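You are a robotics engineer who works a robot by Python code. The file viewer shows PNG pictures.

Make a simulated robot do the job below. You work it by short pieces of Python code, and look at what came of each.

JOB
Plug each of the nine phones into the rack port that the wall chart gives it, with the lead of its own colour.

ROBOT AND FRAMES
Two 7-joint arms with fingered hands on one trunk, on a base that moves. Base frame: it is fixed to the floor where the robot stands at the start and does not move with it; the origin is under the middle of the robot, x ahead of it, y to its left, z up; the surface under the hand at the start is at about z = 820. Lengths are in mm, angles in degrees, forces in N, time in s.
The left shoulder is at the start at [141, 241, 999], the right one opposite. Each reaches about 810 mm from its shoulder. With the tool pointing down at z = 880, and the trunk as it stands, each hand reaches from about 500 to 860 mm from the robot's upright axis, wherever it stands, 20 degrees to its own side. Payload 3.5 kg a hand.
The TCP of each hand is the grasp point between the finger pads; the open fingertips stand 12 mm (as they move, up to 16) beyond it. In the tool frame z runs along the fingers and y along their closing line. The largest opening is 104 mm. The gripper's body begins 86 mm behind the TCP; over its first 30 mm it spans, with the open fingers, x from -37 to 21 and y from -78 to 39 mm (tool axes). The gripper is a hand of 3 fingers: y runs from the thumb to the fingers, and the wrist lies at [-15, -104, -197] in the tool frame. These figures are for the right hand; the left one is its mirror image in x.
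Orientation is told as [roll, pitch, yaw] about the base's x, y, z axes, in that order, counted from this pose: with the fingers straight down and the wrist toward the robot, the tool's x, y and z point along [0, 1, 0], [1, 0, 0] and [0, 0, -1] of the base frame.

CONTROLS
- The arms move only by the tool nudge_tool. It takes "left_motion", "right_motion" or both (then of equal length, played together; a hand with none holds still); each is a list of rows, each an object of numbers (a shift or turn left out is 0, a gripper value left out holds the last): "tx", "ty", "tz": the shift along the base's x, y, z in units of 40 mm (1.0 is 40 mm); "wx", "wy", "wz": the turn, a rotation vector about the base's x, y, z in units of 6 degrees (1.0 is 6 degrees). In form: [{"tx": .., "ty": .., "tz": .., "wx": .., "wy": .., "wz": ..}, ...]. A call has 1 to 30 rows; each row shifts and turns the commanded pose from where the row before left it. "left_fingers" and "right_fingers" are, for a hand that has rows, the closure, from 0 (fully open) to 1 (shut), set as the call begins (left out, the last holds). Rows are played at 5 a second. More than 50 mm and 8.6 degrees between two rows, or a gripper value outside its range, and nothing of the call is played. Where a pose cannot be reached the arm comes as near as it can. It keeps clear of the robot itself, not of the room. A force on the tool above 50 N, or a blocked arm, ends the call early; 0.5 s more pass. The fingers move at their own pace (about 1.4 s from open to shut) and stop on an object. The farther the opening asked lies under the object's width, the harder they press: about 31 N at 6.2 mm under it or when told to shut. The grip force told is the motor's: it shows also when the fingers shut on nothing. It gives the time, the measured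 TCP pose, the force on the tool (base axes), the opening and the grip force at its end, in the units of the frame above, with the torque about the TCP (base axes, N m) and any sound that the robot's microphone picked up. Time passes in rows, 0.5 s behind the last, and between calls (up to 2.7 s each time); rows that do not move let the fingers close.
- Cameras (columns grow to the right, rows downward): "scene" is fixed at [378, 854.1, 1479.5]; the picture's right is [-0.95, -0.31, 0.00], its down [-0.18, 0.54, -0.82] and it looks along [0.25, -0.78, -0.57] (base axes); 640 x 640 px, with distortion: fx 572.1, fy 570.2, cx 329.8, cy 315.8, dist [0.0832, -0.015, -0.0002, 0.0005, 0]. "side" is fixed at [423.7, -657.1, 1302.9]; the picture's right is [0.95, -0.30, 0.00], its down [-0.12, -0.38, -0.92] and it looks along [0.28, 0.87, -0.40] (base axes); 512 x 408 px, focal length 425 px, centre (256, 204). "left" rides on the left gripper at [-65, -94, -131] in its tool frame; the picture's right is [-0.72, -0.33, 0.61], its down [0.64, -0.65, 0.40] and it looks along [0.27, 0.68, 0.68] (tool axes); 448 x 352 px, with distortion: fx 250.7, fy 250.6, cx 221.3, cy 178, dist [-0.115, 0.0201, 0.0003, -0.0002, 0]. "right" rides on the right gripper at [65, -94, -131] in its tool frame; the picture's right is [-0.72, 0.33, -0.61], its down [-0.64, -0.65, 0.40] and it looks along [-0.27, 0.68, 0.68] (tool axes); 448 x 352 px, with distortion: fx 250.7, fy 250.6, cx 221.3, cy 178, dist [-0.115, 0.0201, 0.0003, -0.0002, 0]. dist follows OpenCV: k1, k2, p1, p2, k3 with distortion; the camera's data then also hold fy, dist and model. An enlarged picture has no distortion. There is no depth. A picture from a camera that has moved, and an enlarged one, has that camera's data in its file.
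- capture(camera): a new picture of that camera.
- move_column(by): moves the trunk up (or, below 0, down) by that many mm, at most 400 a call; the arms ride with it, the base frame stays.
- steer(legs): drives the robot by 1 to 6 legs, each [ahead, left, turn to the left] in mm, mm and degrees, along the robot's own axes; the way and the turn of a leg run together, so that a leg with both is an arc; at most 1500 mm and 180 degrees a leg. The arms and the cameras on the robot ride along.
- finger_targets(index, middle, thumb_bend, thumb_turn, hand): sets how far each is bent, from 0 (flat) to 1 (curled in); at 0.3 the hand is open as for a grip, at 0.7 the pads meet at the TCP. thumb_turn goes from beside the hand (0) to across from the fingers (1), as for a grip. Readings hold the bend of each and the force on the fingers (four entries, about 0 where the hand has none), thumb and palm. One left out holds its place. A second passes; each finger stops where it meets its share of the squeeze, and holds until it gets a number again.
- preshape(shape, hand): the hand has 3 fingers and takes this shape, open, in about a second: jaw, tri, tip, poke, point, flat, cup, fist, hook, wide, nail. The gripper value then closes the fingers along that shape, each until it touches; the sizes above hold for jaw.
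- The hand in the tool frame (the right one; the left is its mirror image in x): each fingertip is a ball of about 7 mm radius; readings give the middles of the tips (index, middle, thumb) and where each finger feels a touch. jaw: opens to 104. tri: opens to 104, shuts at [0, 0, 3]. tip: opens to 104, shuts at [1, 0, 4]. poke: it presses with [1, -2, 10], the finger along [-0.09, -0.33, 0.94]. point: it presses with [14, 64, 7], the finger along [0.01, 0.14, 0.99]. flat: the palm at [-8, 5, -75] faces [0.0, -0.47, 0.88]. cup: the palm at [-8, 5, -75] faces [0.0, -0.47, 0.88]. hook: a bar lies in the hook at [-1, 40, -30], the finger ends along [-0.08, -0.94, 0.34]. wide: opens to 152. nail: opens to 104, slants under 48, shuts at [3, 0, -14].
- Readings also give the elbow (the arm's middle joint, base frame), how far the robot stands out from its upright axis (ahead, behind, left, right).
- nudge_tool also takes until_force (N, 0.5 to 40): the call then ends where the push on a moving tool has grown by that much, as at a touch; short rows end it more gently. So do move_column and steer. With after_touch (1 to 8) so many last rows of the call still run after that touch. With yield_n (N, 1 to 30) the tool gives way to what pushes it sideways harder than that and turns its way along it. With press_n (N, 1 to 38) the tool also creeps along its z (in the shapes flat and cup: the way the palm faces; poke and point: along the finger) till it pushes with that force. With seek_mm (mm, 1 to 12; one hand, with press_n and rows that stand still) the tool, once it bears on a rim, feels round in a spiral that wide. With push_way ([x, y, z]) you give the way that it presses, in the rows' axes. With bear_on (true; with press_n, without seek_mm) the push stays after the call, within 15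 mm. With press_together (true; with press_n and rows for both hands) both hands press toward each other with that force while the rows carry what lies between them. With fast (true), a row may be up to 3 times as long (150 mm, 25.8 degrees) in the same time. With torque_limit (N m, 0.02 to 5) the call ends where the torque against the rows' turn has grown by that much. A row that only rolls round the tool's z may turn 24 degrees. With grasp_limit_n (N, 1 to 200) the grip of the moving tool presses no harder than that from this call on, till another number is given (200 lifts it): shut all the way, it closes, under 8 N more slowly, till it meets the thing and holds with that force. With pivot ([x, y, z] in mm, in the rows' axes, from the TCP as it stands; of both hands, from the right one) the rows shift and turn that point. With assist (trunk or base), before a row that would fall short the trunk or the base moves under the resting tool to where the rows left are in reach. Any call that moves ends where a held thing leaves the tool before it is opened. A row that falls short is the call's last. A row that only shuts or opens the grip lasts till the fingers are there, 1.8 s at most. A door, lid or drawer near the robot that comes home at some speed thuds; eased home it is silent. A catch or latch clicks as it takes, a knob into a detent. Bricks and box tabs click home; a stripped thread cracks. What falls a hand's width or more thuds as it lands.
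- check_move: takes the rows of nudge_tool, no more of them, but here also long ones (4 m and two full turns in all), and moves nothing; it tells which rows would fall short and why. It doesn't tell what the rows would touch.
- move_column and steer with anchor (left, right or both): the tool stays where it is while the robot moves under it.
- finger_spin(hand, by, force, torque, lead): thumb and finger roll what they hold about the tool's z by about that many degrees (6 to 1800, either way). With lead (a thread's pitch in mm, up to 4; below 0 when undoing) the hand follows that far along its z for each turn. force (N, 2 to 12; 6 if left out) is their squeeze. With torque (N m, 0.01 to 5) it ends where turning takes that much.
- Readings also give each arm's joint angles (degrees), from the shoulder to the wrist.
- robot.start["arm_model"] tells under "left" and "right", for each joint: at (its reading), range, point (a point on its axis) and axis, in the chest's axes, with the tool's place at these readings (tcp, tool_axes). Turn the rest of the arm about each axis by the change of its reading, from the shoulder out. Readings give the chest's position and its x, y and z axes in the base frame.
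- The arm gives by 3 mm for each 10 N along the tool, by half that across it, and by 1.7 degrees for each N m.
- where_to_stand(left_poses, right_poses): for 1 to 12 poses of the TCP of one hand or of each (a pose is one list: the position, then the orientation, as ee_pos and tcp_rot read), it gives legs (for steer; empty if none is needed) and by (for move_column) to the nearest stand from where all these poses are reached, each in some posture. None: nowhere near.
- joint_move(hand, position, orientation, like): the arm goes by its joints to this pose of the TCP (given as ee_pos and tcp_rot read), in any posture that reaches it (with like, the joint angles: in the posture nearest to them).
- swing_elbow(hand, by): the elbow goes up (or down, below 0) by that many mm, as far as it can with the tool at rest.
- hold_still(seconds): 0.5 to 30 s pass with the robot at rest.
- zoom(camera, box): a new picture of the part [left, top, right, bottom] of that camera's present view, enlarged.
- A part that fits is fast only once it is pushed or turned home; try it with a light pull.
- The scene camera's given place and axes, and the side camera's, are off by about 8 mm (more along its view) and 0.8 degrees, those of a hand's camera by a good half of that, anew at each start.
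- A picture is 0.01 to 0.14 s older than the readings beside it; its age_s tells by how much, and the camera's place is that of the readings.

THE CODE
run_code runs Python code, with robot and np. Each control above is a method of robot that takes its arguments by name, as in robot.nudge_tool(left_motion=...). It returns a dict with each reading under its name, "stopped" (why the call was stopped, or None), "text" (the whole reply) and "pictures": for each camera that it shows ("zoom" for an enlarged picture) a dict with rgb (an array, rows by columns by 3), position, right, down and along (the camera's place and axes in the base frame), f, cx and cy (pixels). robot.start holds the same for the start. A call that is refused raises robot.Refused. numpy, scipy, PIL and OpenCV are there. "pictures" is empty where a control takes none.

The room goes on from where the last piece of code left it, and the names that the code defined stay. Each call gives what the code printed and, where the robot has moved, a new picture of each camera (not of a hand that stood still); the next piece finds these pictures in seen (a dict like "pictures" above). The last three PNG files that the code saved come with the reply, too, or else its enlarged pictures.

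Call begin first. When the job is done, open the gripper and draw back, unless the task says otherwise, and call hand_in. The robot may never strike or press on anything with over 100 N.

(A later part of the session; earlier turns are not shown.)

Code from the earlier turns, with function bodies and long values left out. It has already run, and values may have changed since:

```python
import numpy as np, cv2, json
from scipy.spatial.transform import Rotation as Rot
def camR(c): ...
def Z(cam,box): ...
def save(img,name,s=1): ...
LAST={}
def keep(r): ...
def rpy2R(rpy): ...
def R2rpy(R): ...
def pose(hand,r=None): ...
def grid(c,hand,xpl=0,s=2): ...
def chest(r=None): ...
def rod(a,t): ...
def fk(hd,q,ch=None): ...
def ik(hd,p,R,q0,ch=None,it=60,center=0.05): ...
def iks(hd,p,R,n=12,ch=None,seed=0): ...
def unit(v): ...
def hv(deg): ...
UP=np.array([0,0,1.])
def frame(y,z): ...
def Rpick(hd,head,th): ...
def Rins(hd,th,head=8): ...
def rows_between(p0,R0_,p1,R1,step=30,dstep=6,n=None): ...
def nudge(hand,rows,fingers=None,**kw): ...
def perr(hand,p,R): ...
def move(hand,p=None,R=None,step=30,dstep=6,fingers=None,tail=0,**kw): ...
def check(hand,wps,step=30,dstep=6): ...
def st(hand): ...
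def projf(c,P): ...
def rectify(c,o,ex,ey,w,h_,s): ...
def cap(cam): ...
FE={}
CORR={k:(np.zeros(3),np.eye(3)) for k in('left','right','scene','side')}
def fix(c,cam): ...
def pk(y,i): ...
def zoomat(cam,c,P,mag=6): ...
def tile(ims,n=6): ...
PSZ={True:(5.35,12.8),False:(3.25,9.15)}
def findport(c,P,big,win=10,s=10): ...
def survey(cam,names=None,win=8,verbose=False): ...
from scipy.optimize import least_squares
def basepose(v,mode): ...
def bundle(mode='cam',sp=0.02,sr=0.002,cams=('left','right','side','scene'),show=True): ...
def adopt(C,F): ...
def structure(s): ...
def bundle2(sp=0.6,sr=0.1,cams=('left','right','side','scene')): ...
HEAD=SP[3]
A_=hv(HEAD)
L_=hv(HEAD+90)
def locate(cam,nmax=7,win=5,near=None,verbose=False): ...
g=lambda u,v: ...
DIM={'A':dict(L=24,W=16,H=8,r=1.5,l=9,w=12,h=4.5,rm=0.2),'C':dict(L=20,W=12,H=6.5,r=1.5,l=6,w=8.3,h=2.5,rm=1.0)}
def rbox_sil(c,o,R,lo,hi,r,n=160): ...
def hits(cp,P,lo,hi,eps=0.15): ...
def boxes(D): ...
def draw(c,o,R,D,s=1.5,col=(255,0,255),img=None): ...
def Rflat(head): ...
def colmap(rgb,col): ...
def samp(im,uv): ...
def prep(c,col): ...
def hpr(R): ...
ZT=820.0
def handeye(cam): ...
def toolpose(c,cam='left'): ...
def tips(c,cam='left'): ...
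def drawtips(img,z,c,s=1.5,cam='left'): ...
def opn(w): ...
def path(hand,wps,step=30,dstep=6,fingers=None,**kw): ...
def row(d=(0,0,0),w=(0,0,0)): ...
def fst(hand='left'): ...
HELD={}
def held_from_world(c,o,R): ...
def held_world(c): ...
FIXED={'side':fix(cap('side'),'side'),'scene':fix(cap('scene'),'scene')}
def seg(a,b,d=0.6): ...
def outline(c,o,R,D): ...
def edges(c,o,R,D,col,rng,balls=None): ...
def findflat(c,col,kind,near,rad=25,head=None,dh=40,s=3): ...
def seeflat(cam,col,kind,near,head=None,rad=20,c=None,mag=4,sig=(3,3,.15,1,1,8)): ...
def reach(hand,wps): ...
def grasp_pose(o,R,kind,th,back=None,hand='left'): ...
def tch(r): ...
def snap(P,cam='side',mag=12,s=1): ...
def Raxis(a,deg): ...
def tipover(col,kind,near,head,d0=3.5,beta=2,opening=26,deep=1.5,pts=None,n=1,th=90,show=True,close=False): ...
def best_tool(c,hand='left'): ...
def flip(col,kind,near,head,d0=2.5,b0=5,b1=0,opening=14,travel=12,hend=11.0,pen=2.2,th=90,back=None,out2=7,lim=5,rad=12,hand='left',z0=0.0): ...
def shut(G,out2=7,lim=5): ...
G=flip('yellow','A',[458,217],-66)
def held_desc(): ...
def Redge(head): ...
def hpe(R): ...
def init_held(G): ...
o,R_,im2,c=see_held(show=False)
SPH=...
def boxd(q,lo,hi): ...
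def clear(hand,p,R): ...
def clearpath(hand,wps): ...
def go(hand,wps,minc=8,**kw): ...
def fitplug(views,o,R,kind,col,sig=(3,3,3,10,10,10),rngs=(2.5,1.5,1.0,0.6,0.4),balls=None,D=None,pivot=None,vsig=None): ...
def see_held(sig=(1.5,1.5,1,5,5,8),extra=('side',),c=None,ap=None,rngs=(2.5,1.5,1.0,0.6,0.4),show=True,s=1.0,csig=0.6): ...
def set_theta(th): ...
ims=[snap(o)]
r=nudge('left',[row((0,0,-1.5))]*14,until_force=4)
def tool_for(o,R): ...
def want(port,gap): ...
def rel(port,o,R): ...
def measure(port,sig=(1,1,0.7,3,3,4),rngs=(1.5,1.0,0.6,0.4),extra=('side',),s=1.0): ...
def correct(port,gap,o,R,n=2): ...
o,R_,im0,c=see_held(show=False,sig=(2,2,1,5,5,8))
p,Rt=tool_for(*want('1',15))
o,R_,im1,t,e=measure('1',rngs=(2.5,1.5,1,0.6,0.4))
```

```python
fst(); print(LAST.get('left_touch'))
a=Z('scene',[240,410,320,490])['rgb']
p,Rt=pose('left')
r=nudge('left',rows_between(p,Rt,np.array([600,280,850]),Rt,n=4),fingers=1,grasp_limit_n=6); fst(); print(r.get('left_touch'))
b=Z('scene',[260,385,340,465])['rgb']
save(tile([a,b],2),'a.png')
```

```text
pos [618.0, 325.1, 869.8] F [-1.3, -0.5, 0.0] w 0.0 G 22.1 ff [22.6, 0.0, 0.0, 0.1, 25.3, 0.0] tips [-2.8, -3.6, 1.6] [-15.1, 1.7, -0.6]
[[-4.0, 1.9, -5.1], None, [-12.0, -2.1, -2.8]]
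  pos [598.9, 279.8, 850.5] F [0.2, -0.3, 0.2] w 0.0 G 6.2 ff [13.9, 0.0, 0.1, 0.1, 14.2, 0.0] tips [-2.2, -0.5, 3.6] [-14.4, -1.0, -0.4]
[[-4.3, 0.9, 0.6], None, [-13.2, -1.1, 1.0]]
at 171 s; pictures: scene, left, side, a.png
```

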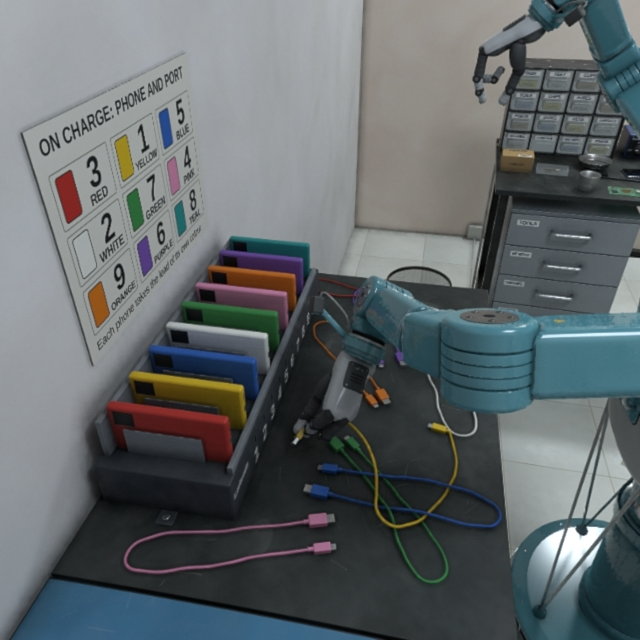

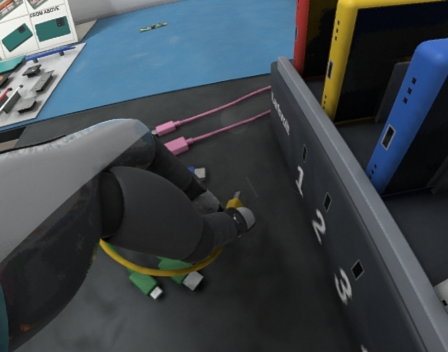

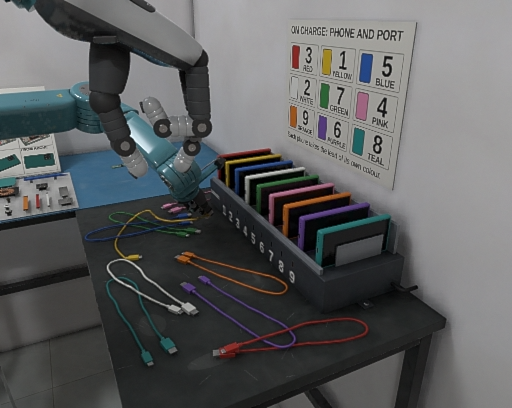

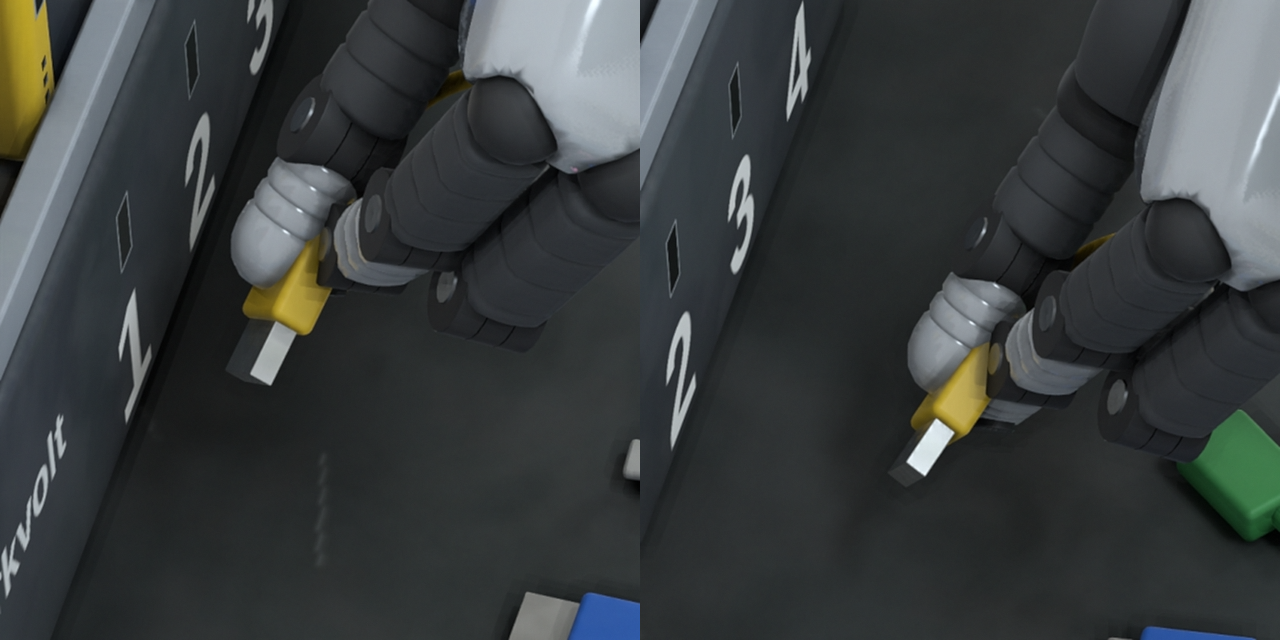

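```python
go('left',[([585,215,850],Rpick('left',-30,70)),([580,200,843],Rpick('left',-85,72))],step=15); st('left')
r=nudge('left',[row((0,0,-1.5))]*10,until_force=3); fst()
r=nudge('left',[{}]*4,fingers=opn(26)); fst()
r=nudge('left',[row((0,0,8))]*3); fst()
```

```text
left [582.4 199.8 844. ] z [ 0.03 -0.31 -0.95] y [1.   0.09 0.  ] q [113.9, 49.8, -124.0, 107.4, -130.8, 37.5, -86.4] F [0.4, -0.6, -0.6] w 0.0 6.1
STOPPED: stopped in row 10 (left hand): the force on the tool changed by as much as was asked; the commanded pose now lies on the row's line, as far along as the tool got
  pos [582.2, 201.1, 831.7] F [-0.6, -0.4, 1.1] w 0.0 G 6.0 ff [9.7, 0.1, 0.0, 0.1, 8.9, 0.1] tips [-2.9, 4.2, 5.0] [-7.0, -6.9, 3.8]
  pos [582.6, 199.9, 832.6] F [2.4, 0.4, 2.6] w 25.6 G 0.0 ff [0.0, 0.1, 0.0, 0.1, 2.6, 0.0] tips [-0.1, 21.0, 4.0] [0.1, -22.3, 3.0]
  pos [581.0, 201.4, 854.9] F [-0.2, -0.7, 0.5] w 24.9 G 0.0 ff [0.1, 0.0, 0.1, 0.0, 0.0, 0.0] tips [-0.1, 19.9, 4.4] [0.0, -20.8, 2.2]
at 182 s; pictures: scene, left, side
```

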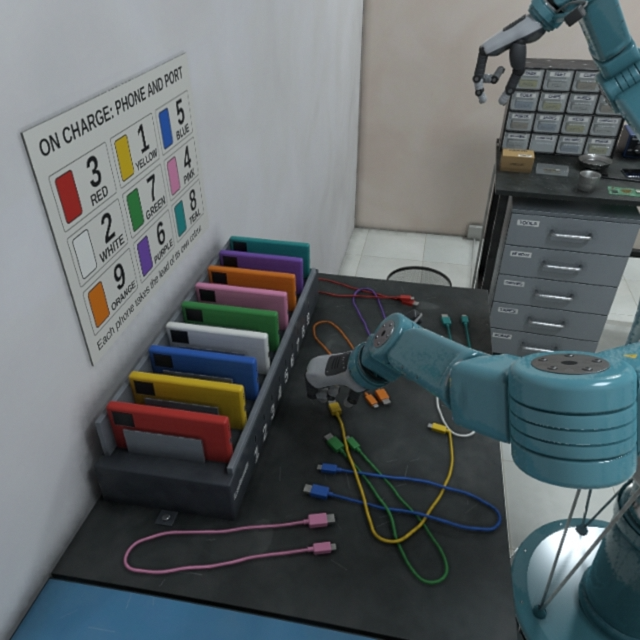

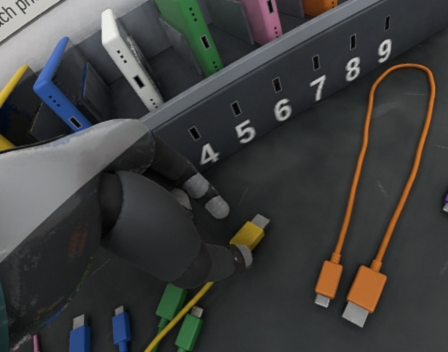

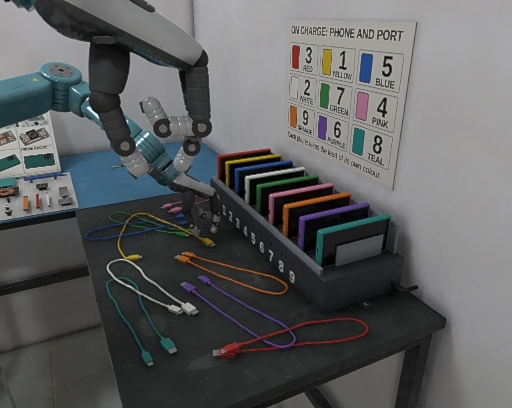

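```python
o,R_,z=seeflat('left','yellow','A',[578,198],None,rad=20,mag=3); cen=o-R_[:,0]*12
G=flip('yellow','A',cen,hpr(R_)[0]); init_held(G)
o,R_,im0,c=see_held(show=False)
nudge('left',[row((0,0,4))]*2)
for lim in (8,10):
    nudge('left',[{}]*15,fingers=1,grasp_limit_n=lim); fst(); o,R_,im1,c=see_held(show=False)
save(tile(G['ims']+im1,2),'a.png')
```

```text
left yellow A centre [585.42 193.65 824.05] [-60.44  -1.38   1.19] 1.06 ['63+54/186']
  left yellow A centre [585.4  193.13 824.08] [-59.12  -1.69   1.11] 0.84 ['73+55/222']
  pos [583.0, 192.0, 835.3] F [-0.7, 0.6, 1.4] w 14.6 G 0.1 ff [0.0, 0.0, 0.0, 0.0, 1.0, 0.0] tips [-0.8, 13.0, 3.7] [-0.1, -14.7, 2.5]
[None, None, [0.2, -10.1, 7.3]]
  pos [576.7, 187.4, 833.3] F [-0.2, 0.0, 0.0] w 3.4 G 5.4 ff [1.6, 0.0, 0.1, 0.0, 1.5, 0.0] tips [-1.9, 6.0, 3.7] [-0.1, -14.7, 2.5]
[[-1.1, 0.5, 3.3], None, [-1.4, -9.7, 5.0]]
 held theta 89.9 skew -7.0 roll 12.9 pinch in plug [-11.44   2.61  -4.31] ['64+92/221', '59+56/224'] | world [576.48 175.3  828.54] [-66.12  -0.25  13.3 ]
  pos [575.4, 188.1, 842.6] F [0.8, 0.5, -0.4] w 1.0 G 7.9 ff [7.8, 0.1, 0.0, 0.1, 7.8, 0.0] tips [-1.9, 6.1, 3.0] [-0.4, -12.4, 2.6]
 held theta 91.1 skew -5.9 roll 8.8 pinch in plug [-11.58   1.47  -3.41] ['55+86/220', '69+39/223'] | world [578.12 176.01 837.24] [-65.06   1.     9.04]
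  pos [575.4, 188.1, 842.6] F [0.5, 0.4, -0.6] w 1.8 G 10.2 ff [9.4, 0.0, 0.0, 0.0, 9.5, 0.1] tips [-1.0, 5.8, 3.7] [-0.1, -12.1, 3.5]
 held theta 91.2 skew -4.4 roll 9.0 pinch in plug [-11.28   1.34  -3.11] ['58+87/220', '60+45/224'] | world [578.57 176.52 837.41] [-63.54   1.05   9.23]
at 195 s; pictures: scene, left, side, a.png
```

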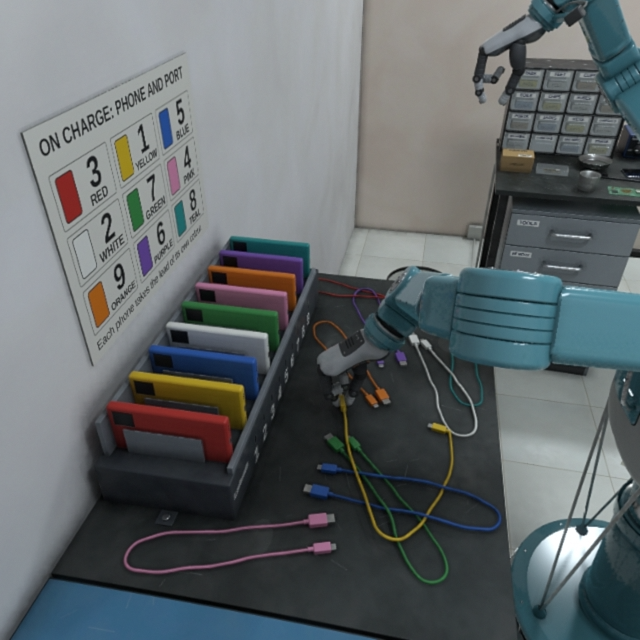

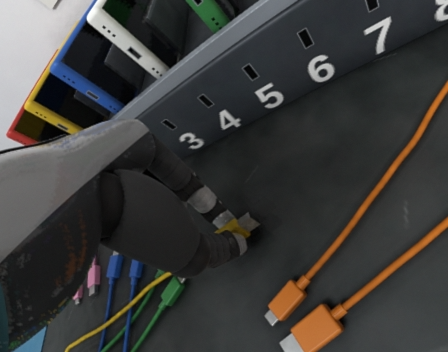

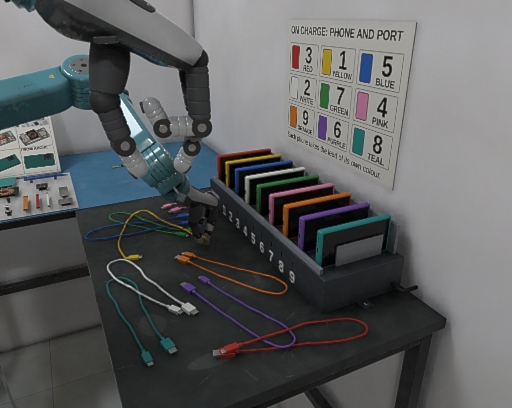

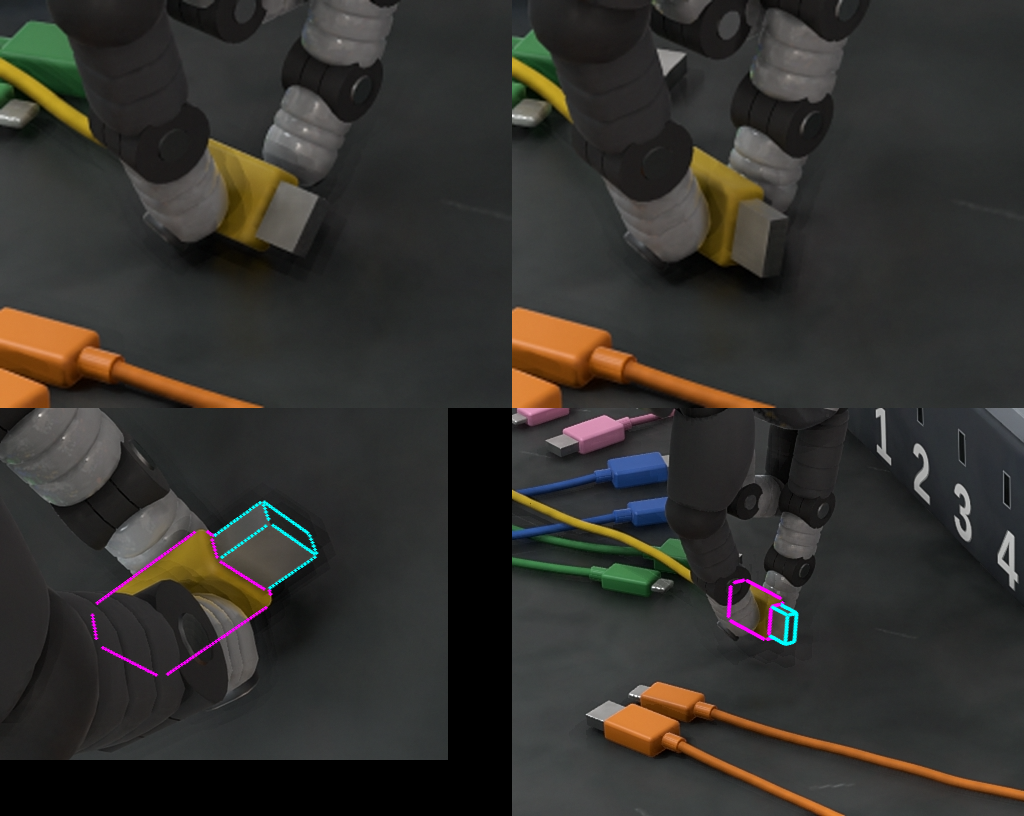

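```python
def level(xy,head=0,th=57,lim=6,lim2=10):
    p,Rt=pose('left'); h0=np.degrees(np.arctan2(*( (Rt@HELD['R'][:,0])[[1,0]])))
    go('left',[([p[0],p[1],max(p[2],852)],Rt),([xy[0],xy[1],852],Rpick('left',head,88)),([xy[0],xy[1],846],Rpick('left',head,th))],step=15,fingers=1,grasp_limit_n=lim)
    r=keep(robot.nudge_tool(left_motion=[row((0,0,-1.5))]*14,until_force=4)); fst(); print('  ',r.get('left_touch'))
    nudge('left',[{}]*2,fingers=1,grasp_limit_n=lim2)
    nudge('left',[row((0,0,10))]*3); fst()
    set_theta(th+1); return see_held(show=False,sig=(2,2,1.5,6,6,8))
o,R_,im0,c=level([580,195])
p,Rt=tool_for(*want('1',15)); print(p,clear('left',*tool_for(*want('1',-10))))
go('left',[(p-A_*25+UP*5,Rt),(p,Rt)],step=15); st('left')
o,R_,im1,t,e=measure('1',rngs=(2.5,1.5,1,0.6,0.4))
save(tile(im0+im1,2),'a.png')
```

```text
pos [579.5, 194.5, 831.2] F [-0.6, -0.7, 0.4] w 2.7 G 5.5 ff [4.1, 0.0, 0.1, 0.1, 4.9, 0.1] tips [-3.1, 2.6, 2.5] [0.0, -10.3, 2.1]
   [[-2.0, 1.8, 2.9], None, [-0.4, -7.0, 3.9]]
  pos [580.3, 194.8, 861.3] F [-0.1, -0.3, 0.3] w 1.8 G 9.9 ff [8.6, 0.0, 0.0, 0.0, 8.6, 0.0] tips [-1.8, 3.0, 3.1] [-0.4, -9.1, 2.9]
 held theta 64.3 skew -11.0 roll 2.6 pinch in plug [-11.89  -0.04  -1.46] ['12+69/171', '48+51/196'] | world [593.75 190.9  860.79] [-11.19   7.51   1.46]
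[621.24 325.   870.91] (2.1, 'thumb', 'rack')
left [621.7 325.5 870.9] z [ 0.4   0.19 -0.9 ] y [-0.33  0.94  0.05] q [112.0, 26.3, -123.2, 79.8, -109.8, 95.7, -8.6] F [-0.5, 0.8, 0.0] w 0.8 9.7
locate left ['yellow', 'blue'] [ 0.96 -1.44 -0.46  0.06 -0.02  0.02] max res 0.01
 held theta 65.5 skew -6.5 roll 0.7 pinch in plug [-12.32  -0.49  -2.13] ['19+58/171', '25+42/183'] | world [636.02 325.84 869.26] [12.74  1.15 -2.37]
  tip vs port (in,left,up) [-13.74   0.52   1.83] turn (roll,pitch down,yaw) [ 2.42 -1.06  4.59]
at 206 s; pictures: scene, left, side, a.png
```

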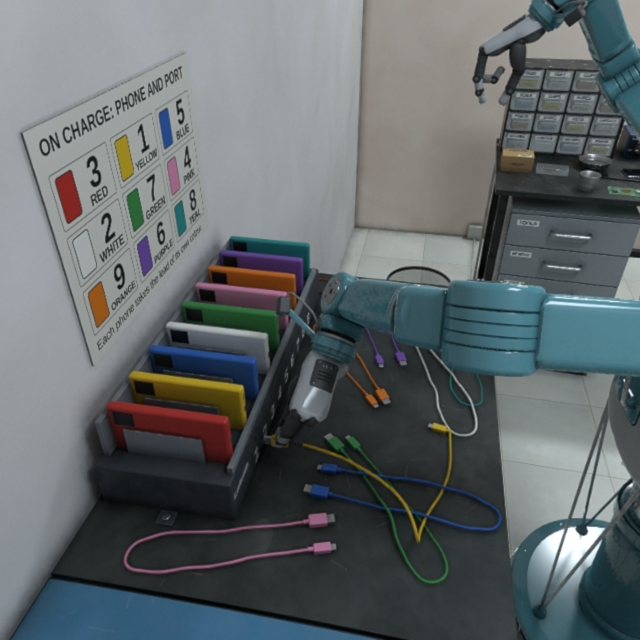

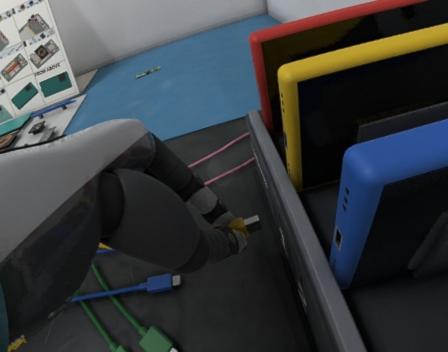

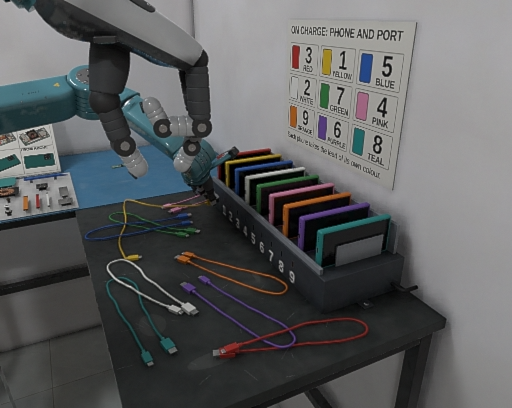

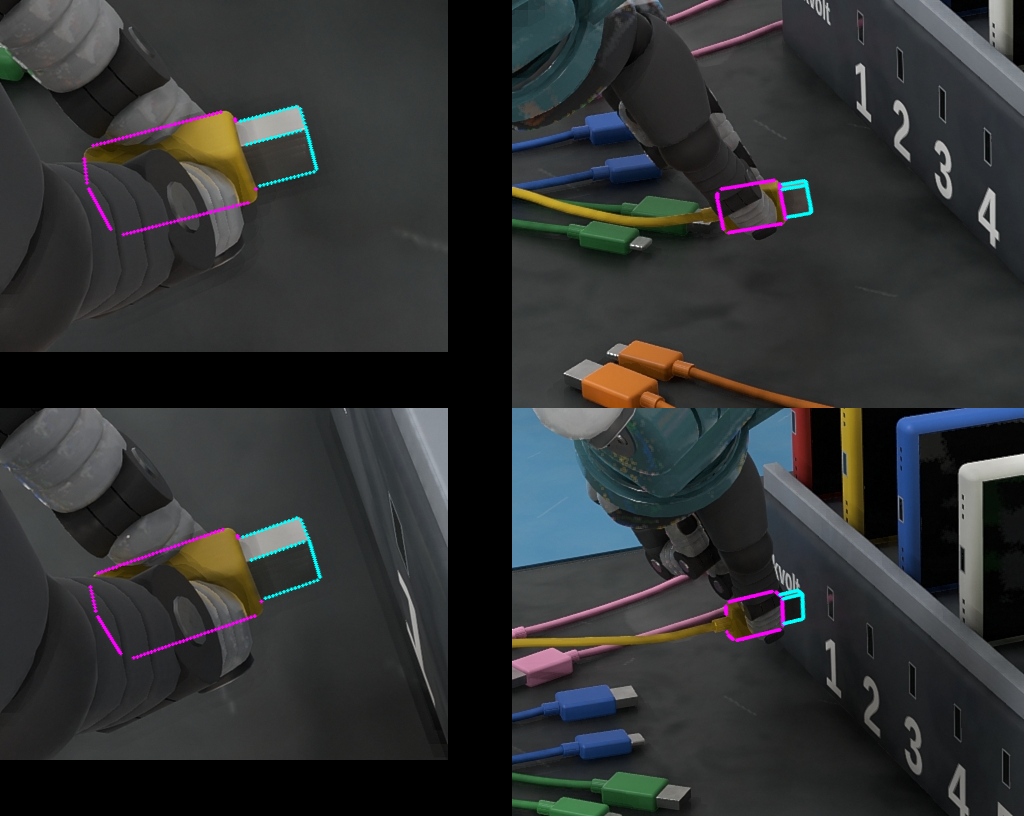

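```python
sc0=cap('scene'); CORR['scene']=(camR(sc0)@np.array([3.7,-19.4,0]),np.eye(3)); FIXED['scene']=fix(sc0,'scene')
cf=FIXED['scene']; ims=[]
for nm in ['1','7','red','pink']:
    z=fix(zoomat('scene',cf,FE[nm],6),'scene'); im=z['rgb'].copy()
    for n2,P in FE.items():
        uu,vv=projf(z,P); cv2.circle(im,(int(uu),int(vv)),3,(0,255,0),-1); cv2.putText(im,n2,(int(uu)+6,int(vv)),0,.5,(0,255,0),1)
    ims.append(im); globals()['zsc_'+nm]=z
save(tile(ims,2),'a.png')
```

```text
at 206 s; pictures: a.png
```

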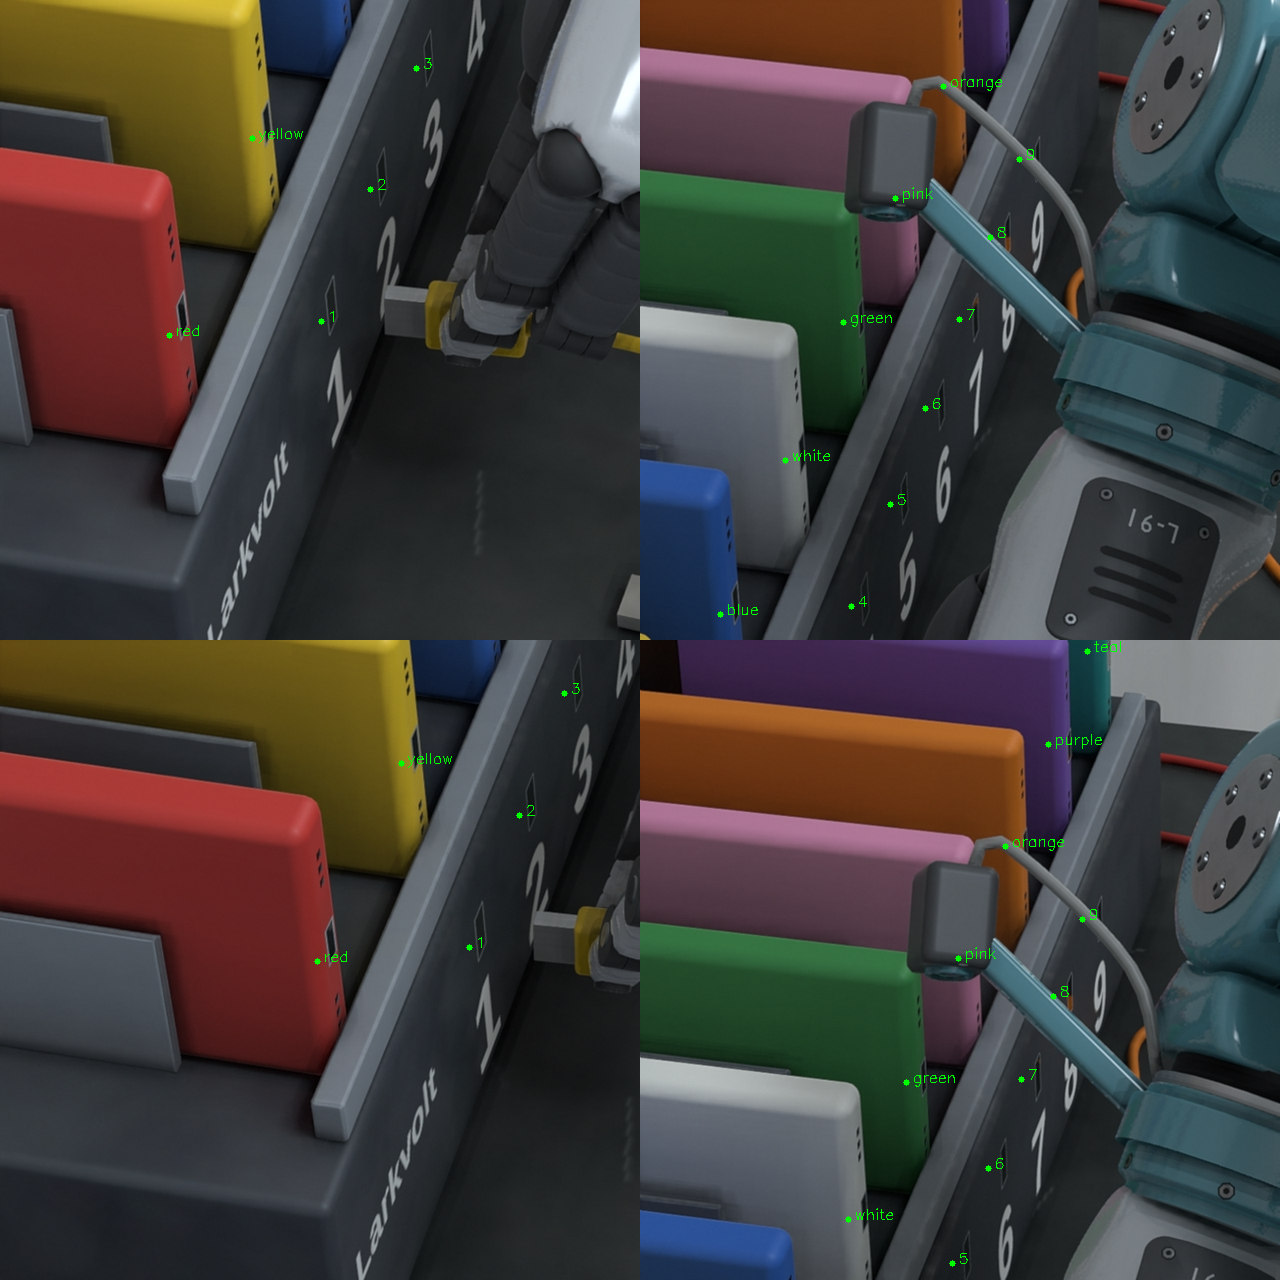

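```python
def ringfit(z,nm,rng=6,shift=(0,0)):
    P=FE[nm]; w,h_=PSZ[nm.isdigit()]; uv0=projf(z,P); S8=8; n=int(z['f']/np.linalg.norm(P-z['position'])*10)+4
    def poly(w,h_):
        Q=np.array([P+L_*a*w/2+UP*b*h_/2 for a,b in((1,1),(1,-1),(-1,-1),(-1,1))]); q=(projf(z,Q)-uv0+n+.5)*S8-.5
        m=np.zeros(((2*n+1)*S8,)*2,np.uint8); cv2.fillConvexPoly(m,np.round(q*16).astype(np.int32),255,cv2.LINE_8,4)
        return cv2.resize(m.astype(np.float32)/255,(2*n+1,)*2,interpolation=cv2.INTER_AREA)
    T=poly(w+1.5,h_+1.5)-poly(w,h_); T=cv2.GaussianBlur(T,(0,0),0.6)-cv2.GaussianBlur(T,(0,0),1.6)
    g=z['rgb'].min(2).astype(np.float32); g=cv2.GaussianBlur(g,(0,0),0.5)-cv2.GaussianBlur(g,(0,0),2.0)
    c0=np.round(uv0+shift).astype(int); pat=g[c0[1]-n-rng:c0[1]+n+rng+1,c0[0]-n-rng:c0[0]+n+rng+1]
    if pat.shape!=(2*(n+rng)+1,)*2: return None,0
    sc=cv2.matchTemplate(pat,T,cv2.TM_CCORR_NORMED); y,x=np.unravel_index(sc.argmax(),sc.shape)
    return c0+np.array([pk(sc[y],x),pk(sc[:,x],y)])-rng,float(sc.max())
def calib(cam,obs):
    c=cap(cam); Rc=camR(c); F=np.array([o[0] for o in obs]); D=np.array([o[1] for o in obs]); w=np.array([o[2] for o in obs])[:,None]
    def res(x):
        Q=(F-np.array(c['position'])-Rc.T@x[:3])@(Rot.from_rotvec(x[3:],degrees=True).as_matrix()@Rc).T
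        return np.r_[((Q-D*np.sum(Q*D,1)[:,None])/w).ravel(),x[:3]/10,x[3:]/1.0]
    x0=np.r_[CORR[cam][0],Rot.from_matrix(CORR[cam][1]).as_rotvec(degrees=True)]
    s=least_squares(res,least_squares(res,x0).x,loss='soft_l1',f_scale=1.5); x=s.x
    print(cam,x,'res',np.linalg.norm(s.fun[:-6].reshape(-1,3)*w,axis=1))
    CORR[cam]=(x[:3],Rot.from_rotvec(x[3:],degrees=True).as_matrix()); FIXED[cam]=fix(c,cam)
def dirc(z,uv): return unit([(uv[0]-z['cx'])/z['f'],(uv[1]-z['cy'])/z['f'],1])
man=[(zsc_1,'1',(331,306)),(zsc_1,'3',(429,58)),(zsc_1,'red',(182,317)),(zsc_1,'yellow',(266,125)),(zsc_7,'9',(1036-640,158)),(zsc_7,'6',(941-640,405)),(zsc_7,'white',(802-640,452)),(zsc_7,'green',(860-640,319))]
tab=[]
for col,kind,near in [('pink','A',[540,392]),('pink','C',[523,428]),('blue','A',[553,349]),('blue','C',[549,307]),('orange','A',[518,140]),('orange','C',[533,151]),('purple','A',[510,24]),('purple','C',[543,42]),('teal','A',[450,-115]),('teal','C',[415,-130])]:
    o1,R1,z1=seeflat('side',col,kind,near,None,rad=15,mag=6); 
    o2,R2,z2=seeflat('scene',col,kind,o1-R1[:,0]*12,hpr(R1)[0],rad=12,mag=6)
    if abs((hpr(R1)[0]-hpr(R2)[0]+180)%360-180)<3: tab.append((o1,unit(camR(z2)@(o2-z2['position'])),0.6))
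calib('scene',[(FE[n],dirc(z,uv),0.4) for z,n,uv in man]+tab)
for it in range(2):
    ob=[]
    for nm in FE:
        z=fix(zoomat('scene',FIXED['scene'],FE[nm],6),'scene'); uv,s_=ringfit(z,nm,rng=4)
        if uv is not None:
            if it: print(nm,uv-projf(z,FE[nm]),round(s_,2),end='; ')
            if s_>0.3 and nm!='white': ob.append((FE[nm],dirc(z,uv),0.12))
    calib('scene',ob+tab)
```

```text
side pink A centre [540.49 396.88 824.  ] [-154.6    -0.58   -1.53] 1.08 ['84+75/222']
  scene pink A centre [542.25 393.14 823.99] [-155.06   -0.22    0.67] 1.21 ['116+69/187']
  side pink C centre [528.39 433.4  823.47] [179.95   0.    -0.17] 1.01 ['15+0/128']
  scene pink C centre [524.45 428.65 823.48] [-155.03   -0.25   -0.65] 1.17 ['91+27/123']
  side blue A centre [553.43 353.24 824.  ] [2.95 0.13 1.17] 1.09 ['102+59/180']
  scene blue A centre [554.54 349.62 823.99] [ 3.14  0.1  -0.5 ] 1.37 ['109+69/183']
  side blue C centre [554.1  311.4  823.49] [ 4.73 -1.35  0.51] 1.01 ['81+16/117']
  scene blue C centre [554.7  306.95 823.5 ] [ 8.3  -1.18 -0.52] 1.37 ['91+25/120']
  side orange A centre [519.92 133.72 823.99] [128.7    0.37  -0.94] 1.05 ['76+59/179']
  scene orange A centre [518.43 133.81 824.01] [127.36  -0.24   0.32] 1.4 ['113+85/224']
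  side orange C centre [534.15 151.01 823.49] [136.87   0.64  -0.28] 1.05 ['52+16/114']
  scene orange C centre [532.62 150.8  823.5 ] [134.97   0.1    0.33] 1.38 ['82+25/130']
  side purple A centre [512.86  24.87 824.  ] [117.9    0.2   -1.29] 1.29 ['111+55/178']
  scene purple A centre [510.02  26.54 824.  ] [116.74  -0.23  -0.1 ] 1.37 ['111+85/225']
  side purple C centre [547.75  44.35 823.5 ] [116.73   0.07  -0.12] 1.27 ['87+16/113']
  scene purple C centre [544.76  45.38 823.5 ] [115.71   0.23  -0.08] 1.36 ['80+25/129']
  side teal A centre [ 453.26 -118.87  824.03] [-70.48  -0.63   0.67] 1.4 ['117+89/225']
  scene teal A centre [ 447.38 -115.41  823.98] [-90.94  -0.15   0.01] 0.6 ['24+0/160']
  side teal C centre [ 419.19 -137.5   823.51] [-75.84  -0.59  -0.18] 1.39 ['85+29/129']
  scene teal C centre [ 429.32 -125.6   823.49] [-33.14  -0.09   0.01] 0.36 ['5+0/116']
scene [  1.58 -11.3    6.42  -0.01   0.2    0.9 ] res [0.12 0.28 0.06 0.27 0.41 0.23 0.29 0.35 0.32 0.07 0.13 0.35 0.1  0.27]
scene [  1.83 -10.16   5.87  -0.08   0.22   0.91] res [0.09 0.03 0.01 0.05 0.03 0.03 0.06 0.03 0.2  0.27 0.21 0.44 0.13 0.25]
1 [ 0.23 -0.13] 0.73; 2 [ 0.06 -0.08] 0.5; 3 [-0.04  0.02] 0.41; 4 [ 0.36 -0.43] 0.27; 5 [ 0.1  -0.89] 0.17; 6 [ 0.32 -0.37] 0.17; 7 [0.09 0.21] 0.23; 8 [ 0.42 -1.07] 0.11; 9 [ 0.26 -1.  ] 0.16; red [-0.1   0.12] 0.67; yellow [ 0.07 -0.1 ] 0.52; blue [-0.16  0.16] 0.54; white [-0.22  4.25] 0.19; green [-0.04  0.18] 0.46; pink [2.26 3.53] 0.03; orange [-0.27 -1.31] 0.18; purple [-0.03 -0.1 ] 0.38; teal [3.09 3.6 ] 0.17; scene [  1.86 -10.08   5.95  -0.08   0.22   0.91] res [0.06 0.03 0.02 0.02 0.03 0.05 0.05 0.03 0.18 0.26 0.22 0.45 0.1  0.24]
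at 206 s; pictures: 586_zoom.png, 587_zoom.png, 588_zoom.png
```

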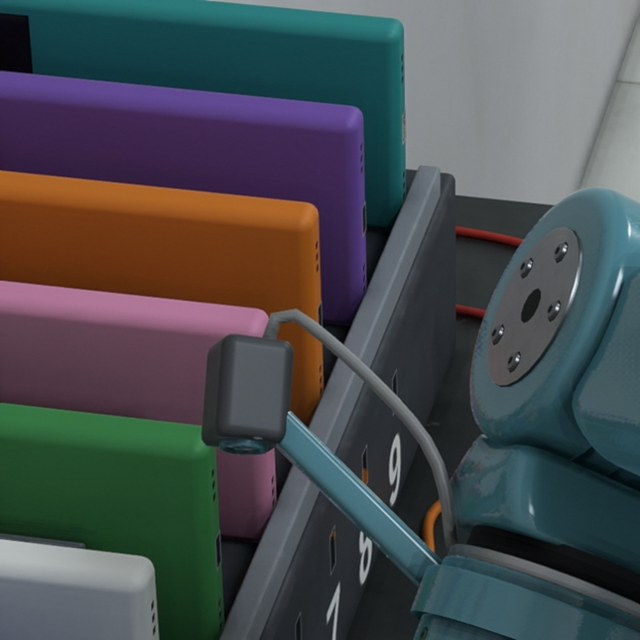

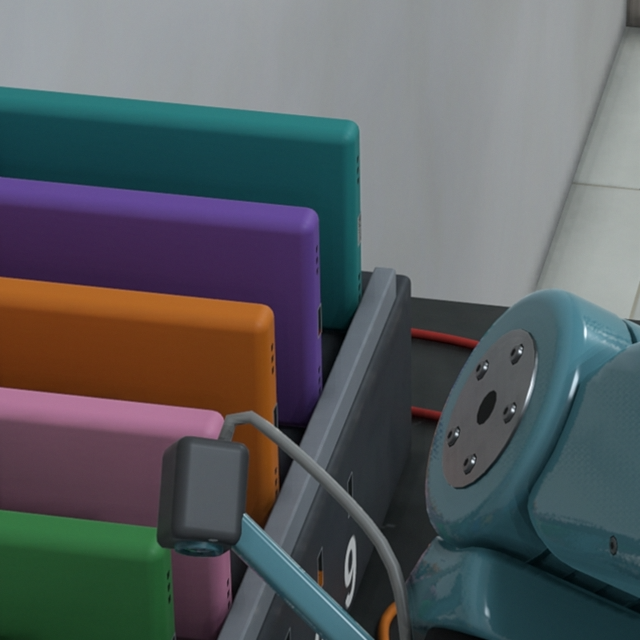

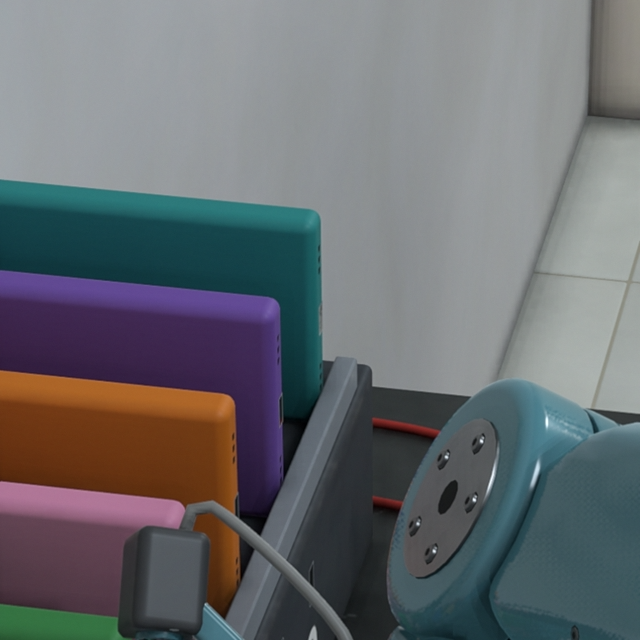

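```python
def crop(z,P,mm=64,px=400,mh=None):
    s=z['f']/((np.array(P)-z['position'])@z['along']); u,v=projf(z,P); k=px/(mm*s); ph=int(px*(mh or mm*0.75)/mm)
    M=np.array([[k,0,px/2-k*u],[0,k,ph/2-k*v]]); d={q:z[q] for q in('position','right','down','along')}
    d.update(rgb=cv2.warpAffine(z['rgb'],M,(px,ph),flags=cv2.INTER_CUBIC),f=z['f']*k,cx=z['cx']*k+M[0,2],cy=z['cy']*k+M[1,2]); return d
def draw(c,o,R,D,s=1.0,col=(255,0,255),img=None):
    if img is None: img=cv2.resize(c['rgb'],None,fx=s,fy=s,interpolation=cv2.INTER_CUBIC).copy()
    P,N,k=outline(c,o,R,D); uv=(projf(c,o+P@R.T)+.5)*s-.5
    for (u,v),kk in list(zip(uv,k))[::2]: cv2.circle(img,(int(round(u*4)),int(round(v*4))),3,(0,255,255) if kk else col,-1,cv2.LINE_AA,2)
    return img
def see_held(sig=(1.5,1.5,1,5,5,8),extra=('side','scene'),c=None,ap=None,rngs=(2.5,1.5,1.0,0.6,0.4),show=False,s=1.0,csig=0.7,quiet=False):
    col,kind=HELD['col'],HELD['kind']
    if c is None: c=fix(cap('left'),'left'); ap=lambda z:fix(z,'left')
    o,R=held_world(c); D=DIM[kind]; cen=o+R[:,0]*(-4)
    vs=[ap(zoomat('left',c,cen,4.5))]; vsig=[csig]
    for e in extra:
        if isinstance(e,str): vs.append(fix(zoomat(e,FIXED[e],cen,6),e)); vsig.append(0.12)
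        else: vs.append(e[0](zoomat('right',e[1],cen,e[2] if len(e)>2 else 5))); vsig.append(0.12)
    T=tips(c); Rt=toolpose(c)[1]; balls=[(T[0],7.5),(T[2],9),(T[2]+Rt@np.array([0,-5,-7]),9),(T[2]+Rt@np.array([0,-10,-14]),10.5),(T[0]+Rt@np.array([0,5,-8]),8),(T[0]+Rt@np.array([-2,10,-15]),8.5)]
    pv=R.T@((T[0]+T[2])/2-o)
    o,R,info=fitplug(vs,o,R,kind,col,sig=sig,balls=balls,rngs=rngs,pivot=pv,vsig=vsig); TT=fitplug.T; held_from_world(c,o-TT[0],R)
    if not quiet: print(' held',held_desc(),info,'| world',o,hpe(R),'dcam',TT[0])
    ims=[draw(crop(v,cen),o-t,R,D) for v,t in zip(vs,TT)]
    return o,R,ims,c
def measure(port,sig=(1,1,0.7,3,3,4),rngs=(1.5,1.0,0.6,0.4),extra=('side','scene')):
    o,R,ims,c=see_held(sig=sig,rngs=rngs,extra=extra)
    t,e=rel(port,o,R); print('  >> tip vs port (in,left,up)',t,'turn (roll,pitch down,yaw)',e); return o,R,ims,t,e
o,R_,im0,t,e=measure('1',rngs=(2.5,1.5,1,0.6,0.4))
print(clear('left',*tool_for(*want('1',-10))))
correct('1',6,o,R_); o,R_,im1,t,e=measure('1')
correct('1',2,o,R_); o,R_,im2,t,e=measure('1'); fst()
save(tile(im0+im1+im2,3),'a.png')
```

```text
held theta 65.9 skew -6.5 roll 0.4 pinch in plug [-12.32  -0.9   -2.43] ['23+58/171', '23+42/183', '51+61/183'] | world [635.9  325.84 869.29] [12.69  1.5  -2.76] dcam [ 0.88 -1.26 -0.98]
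  >> tip vs port (in,left,up) [-13.87   0.54   1.93] turn (roll,pitch down,yaw) [ 2.82 -1.39  4.55]
(3.4, 'thumb', 'rack')
 held theta 65.8 skew -6.5 roll 0.5 pinch in plug [-12.29  -0.75  -2.28] ['22+48/171', '16+46/184', '40+67/182'] | world [643.44 327.05 866.99] [8.17 0.09 0.38] dcam [ 0.54 -0.8  -0.99]
  >> tip vs port (in,left,up) [-6.2  -0.13 -0.62] turn (roll,pitch down,yaw) [-0.38 -0.09  0.  ]
 held theta 66.2 skew -6.3 roll 0.8 pinch in plug [-12.33  -0.51  -2.23] ['19+54/171', '29+42/184', '44+64/182'] | world [648.27 327.43 867.08] [8.32 0.35 0.08] dcam [-1.11  0.2  -0.34]
  >> tip vs port (in,left,up) [-1.36 -0.41 -0.48] turn (roll,pitch down,yaw) [-0.08 -0.35  0.15]
  pos [635.7, 328.2, 869.6] F [-0.2, -0.8, 0.0] w 0.8 G 9.7 ff [8.2, 0.0, 0.1, 0.0, 8.2, 0.0] tips [-1.8, 3.0, 3.1] [-0.6, -10.5, 3.6]
at 207 s; pictures: scene, left, side, a.png
```

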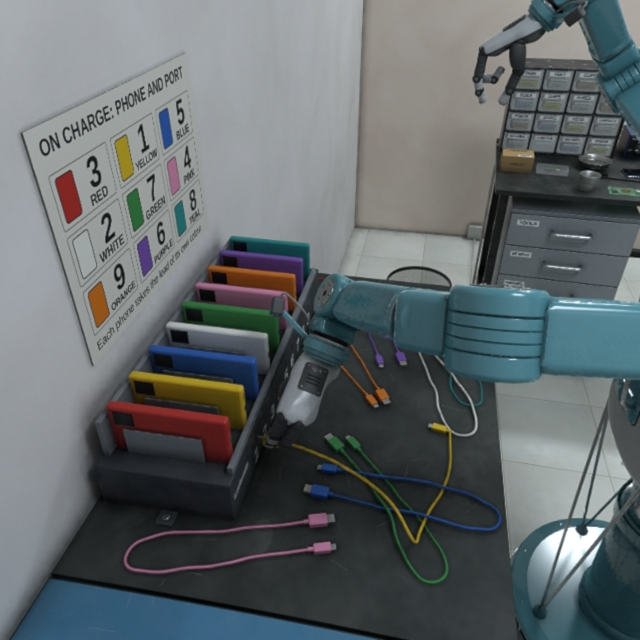

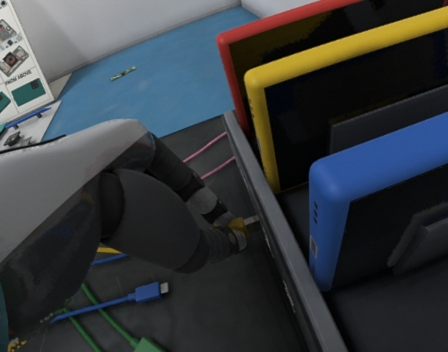

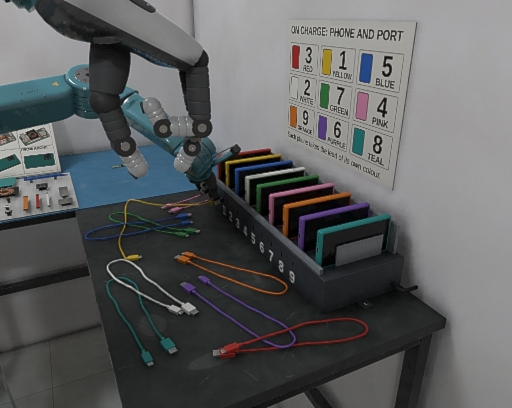

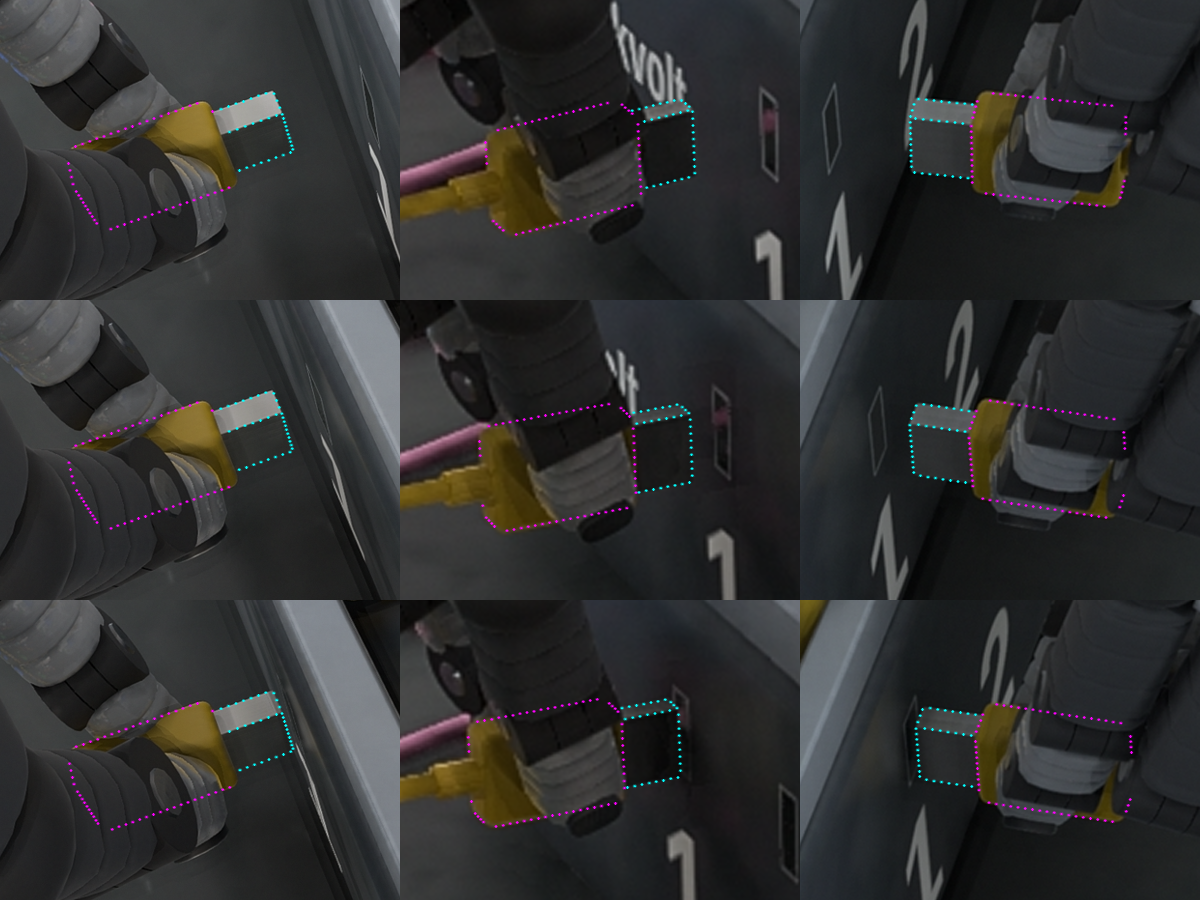

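```python
def rf(hand='left'):
    F=np.array(LAST[hand+'_wrist_force']); return np.array([F@A_,F@L_,F[2]])
r=nudge('left',[row(-L_*t[1]-UP*t[2])]+[row(A_*1.0)]*5,until_force=5); fst(); print(rf(),tch(r))
o,R_,im0,t,e=measure('1')
save(tile(im0,3),'a.png')
```

```text
pos [638.2, 329.6, 871.6] F [-1.3, -0.3, -0.8] w 2.1 G 10.2 ff [8.0, 0.0, 0.0, 0.0, 8.4, 0.0] tips [-1.4, 3.9, 4.6] [0.3, -9.6, 2.5]
[-1.33 -0.11 -0.8 ] ['left_touch: [[-1.3, 2.0, 3.6], -, [-1.2, -5.9, 2.1]]']
 held theta 65.5 skew -10.5 roll 4.2 pinch in plug [-11.3   -0.76  -1.97] ['21+52/171', '27+31/185', '41+46/181'] | world [650.85 329.05 868.24] [ 4.19 -0.28  3.66] dcam [ 0.91 -0.66 -0.55]
  >> tip vs port (in,left,up) [1.4  0.1  0.56] turn (roll,pitch down,yaw) [-3.65  0.4  -3.97]
at 209 s; pictures: scene, left, side, a.png
```

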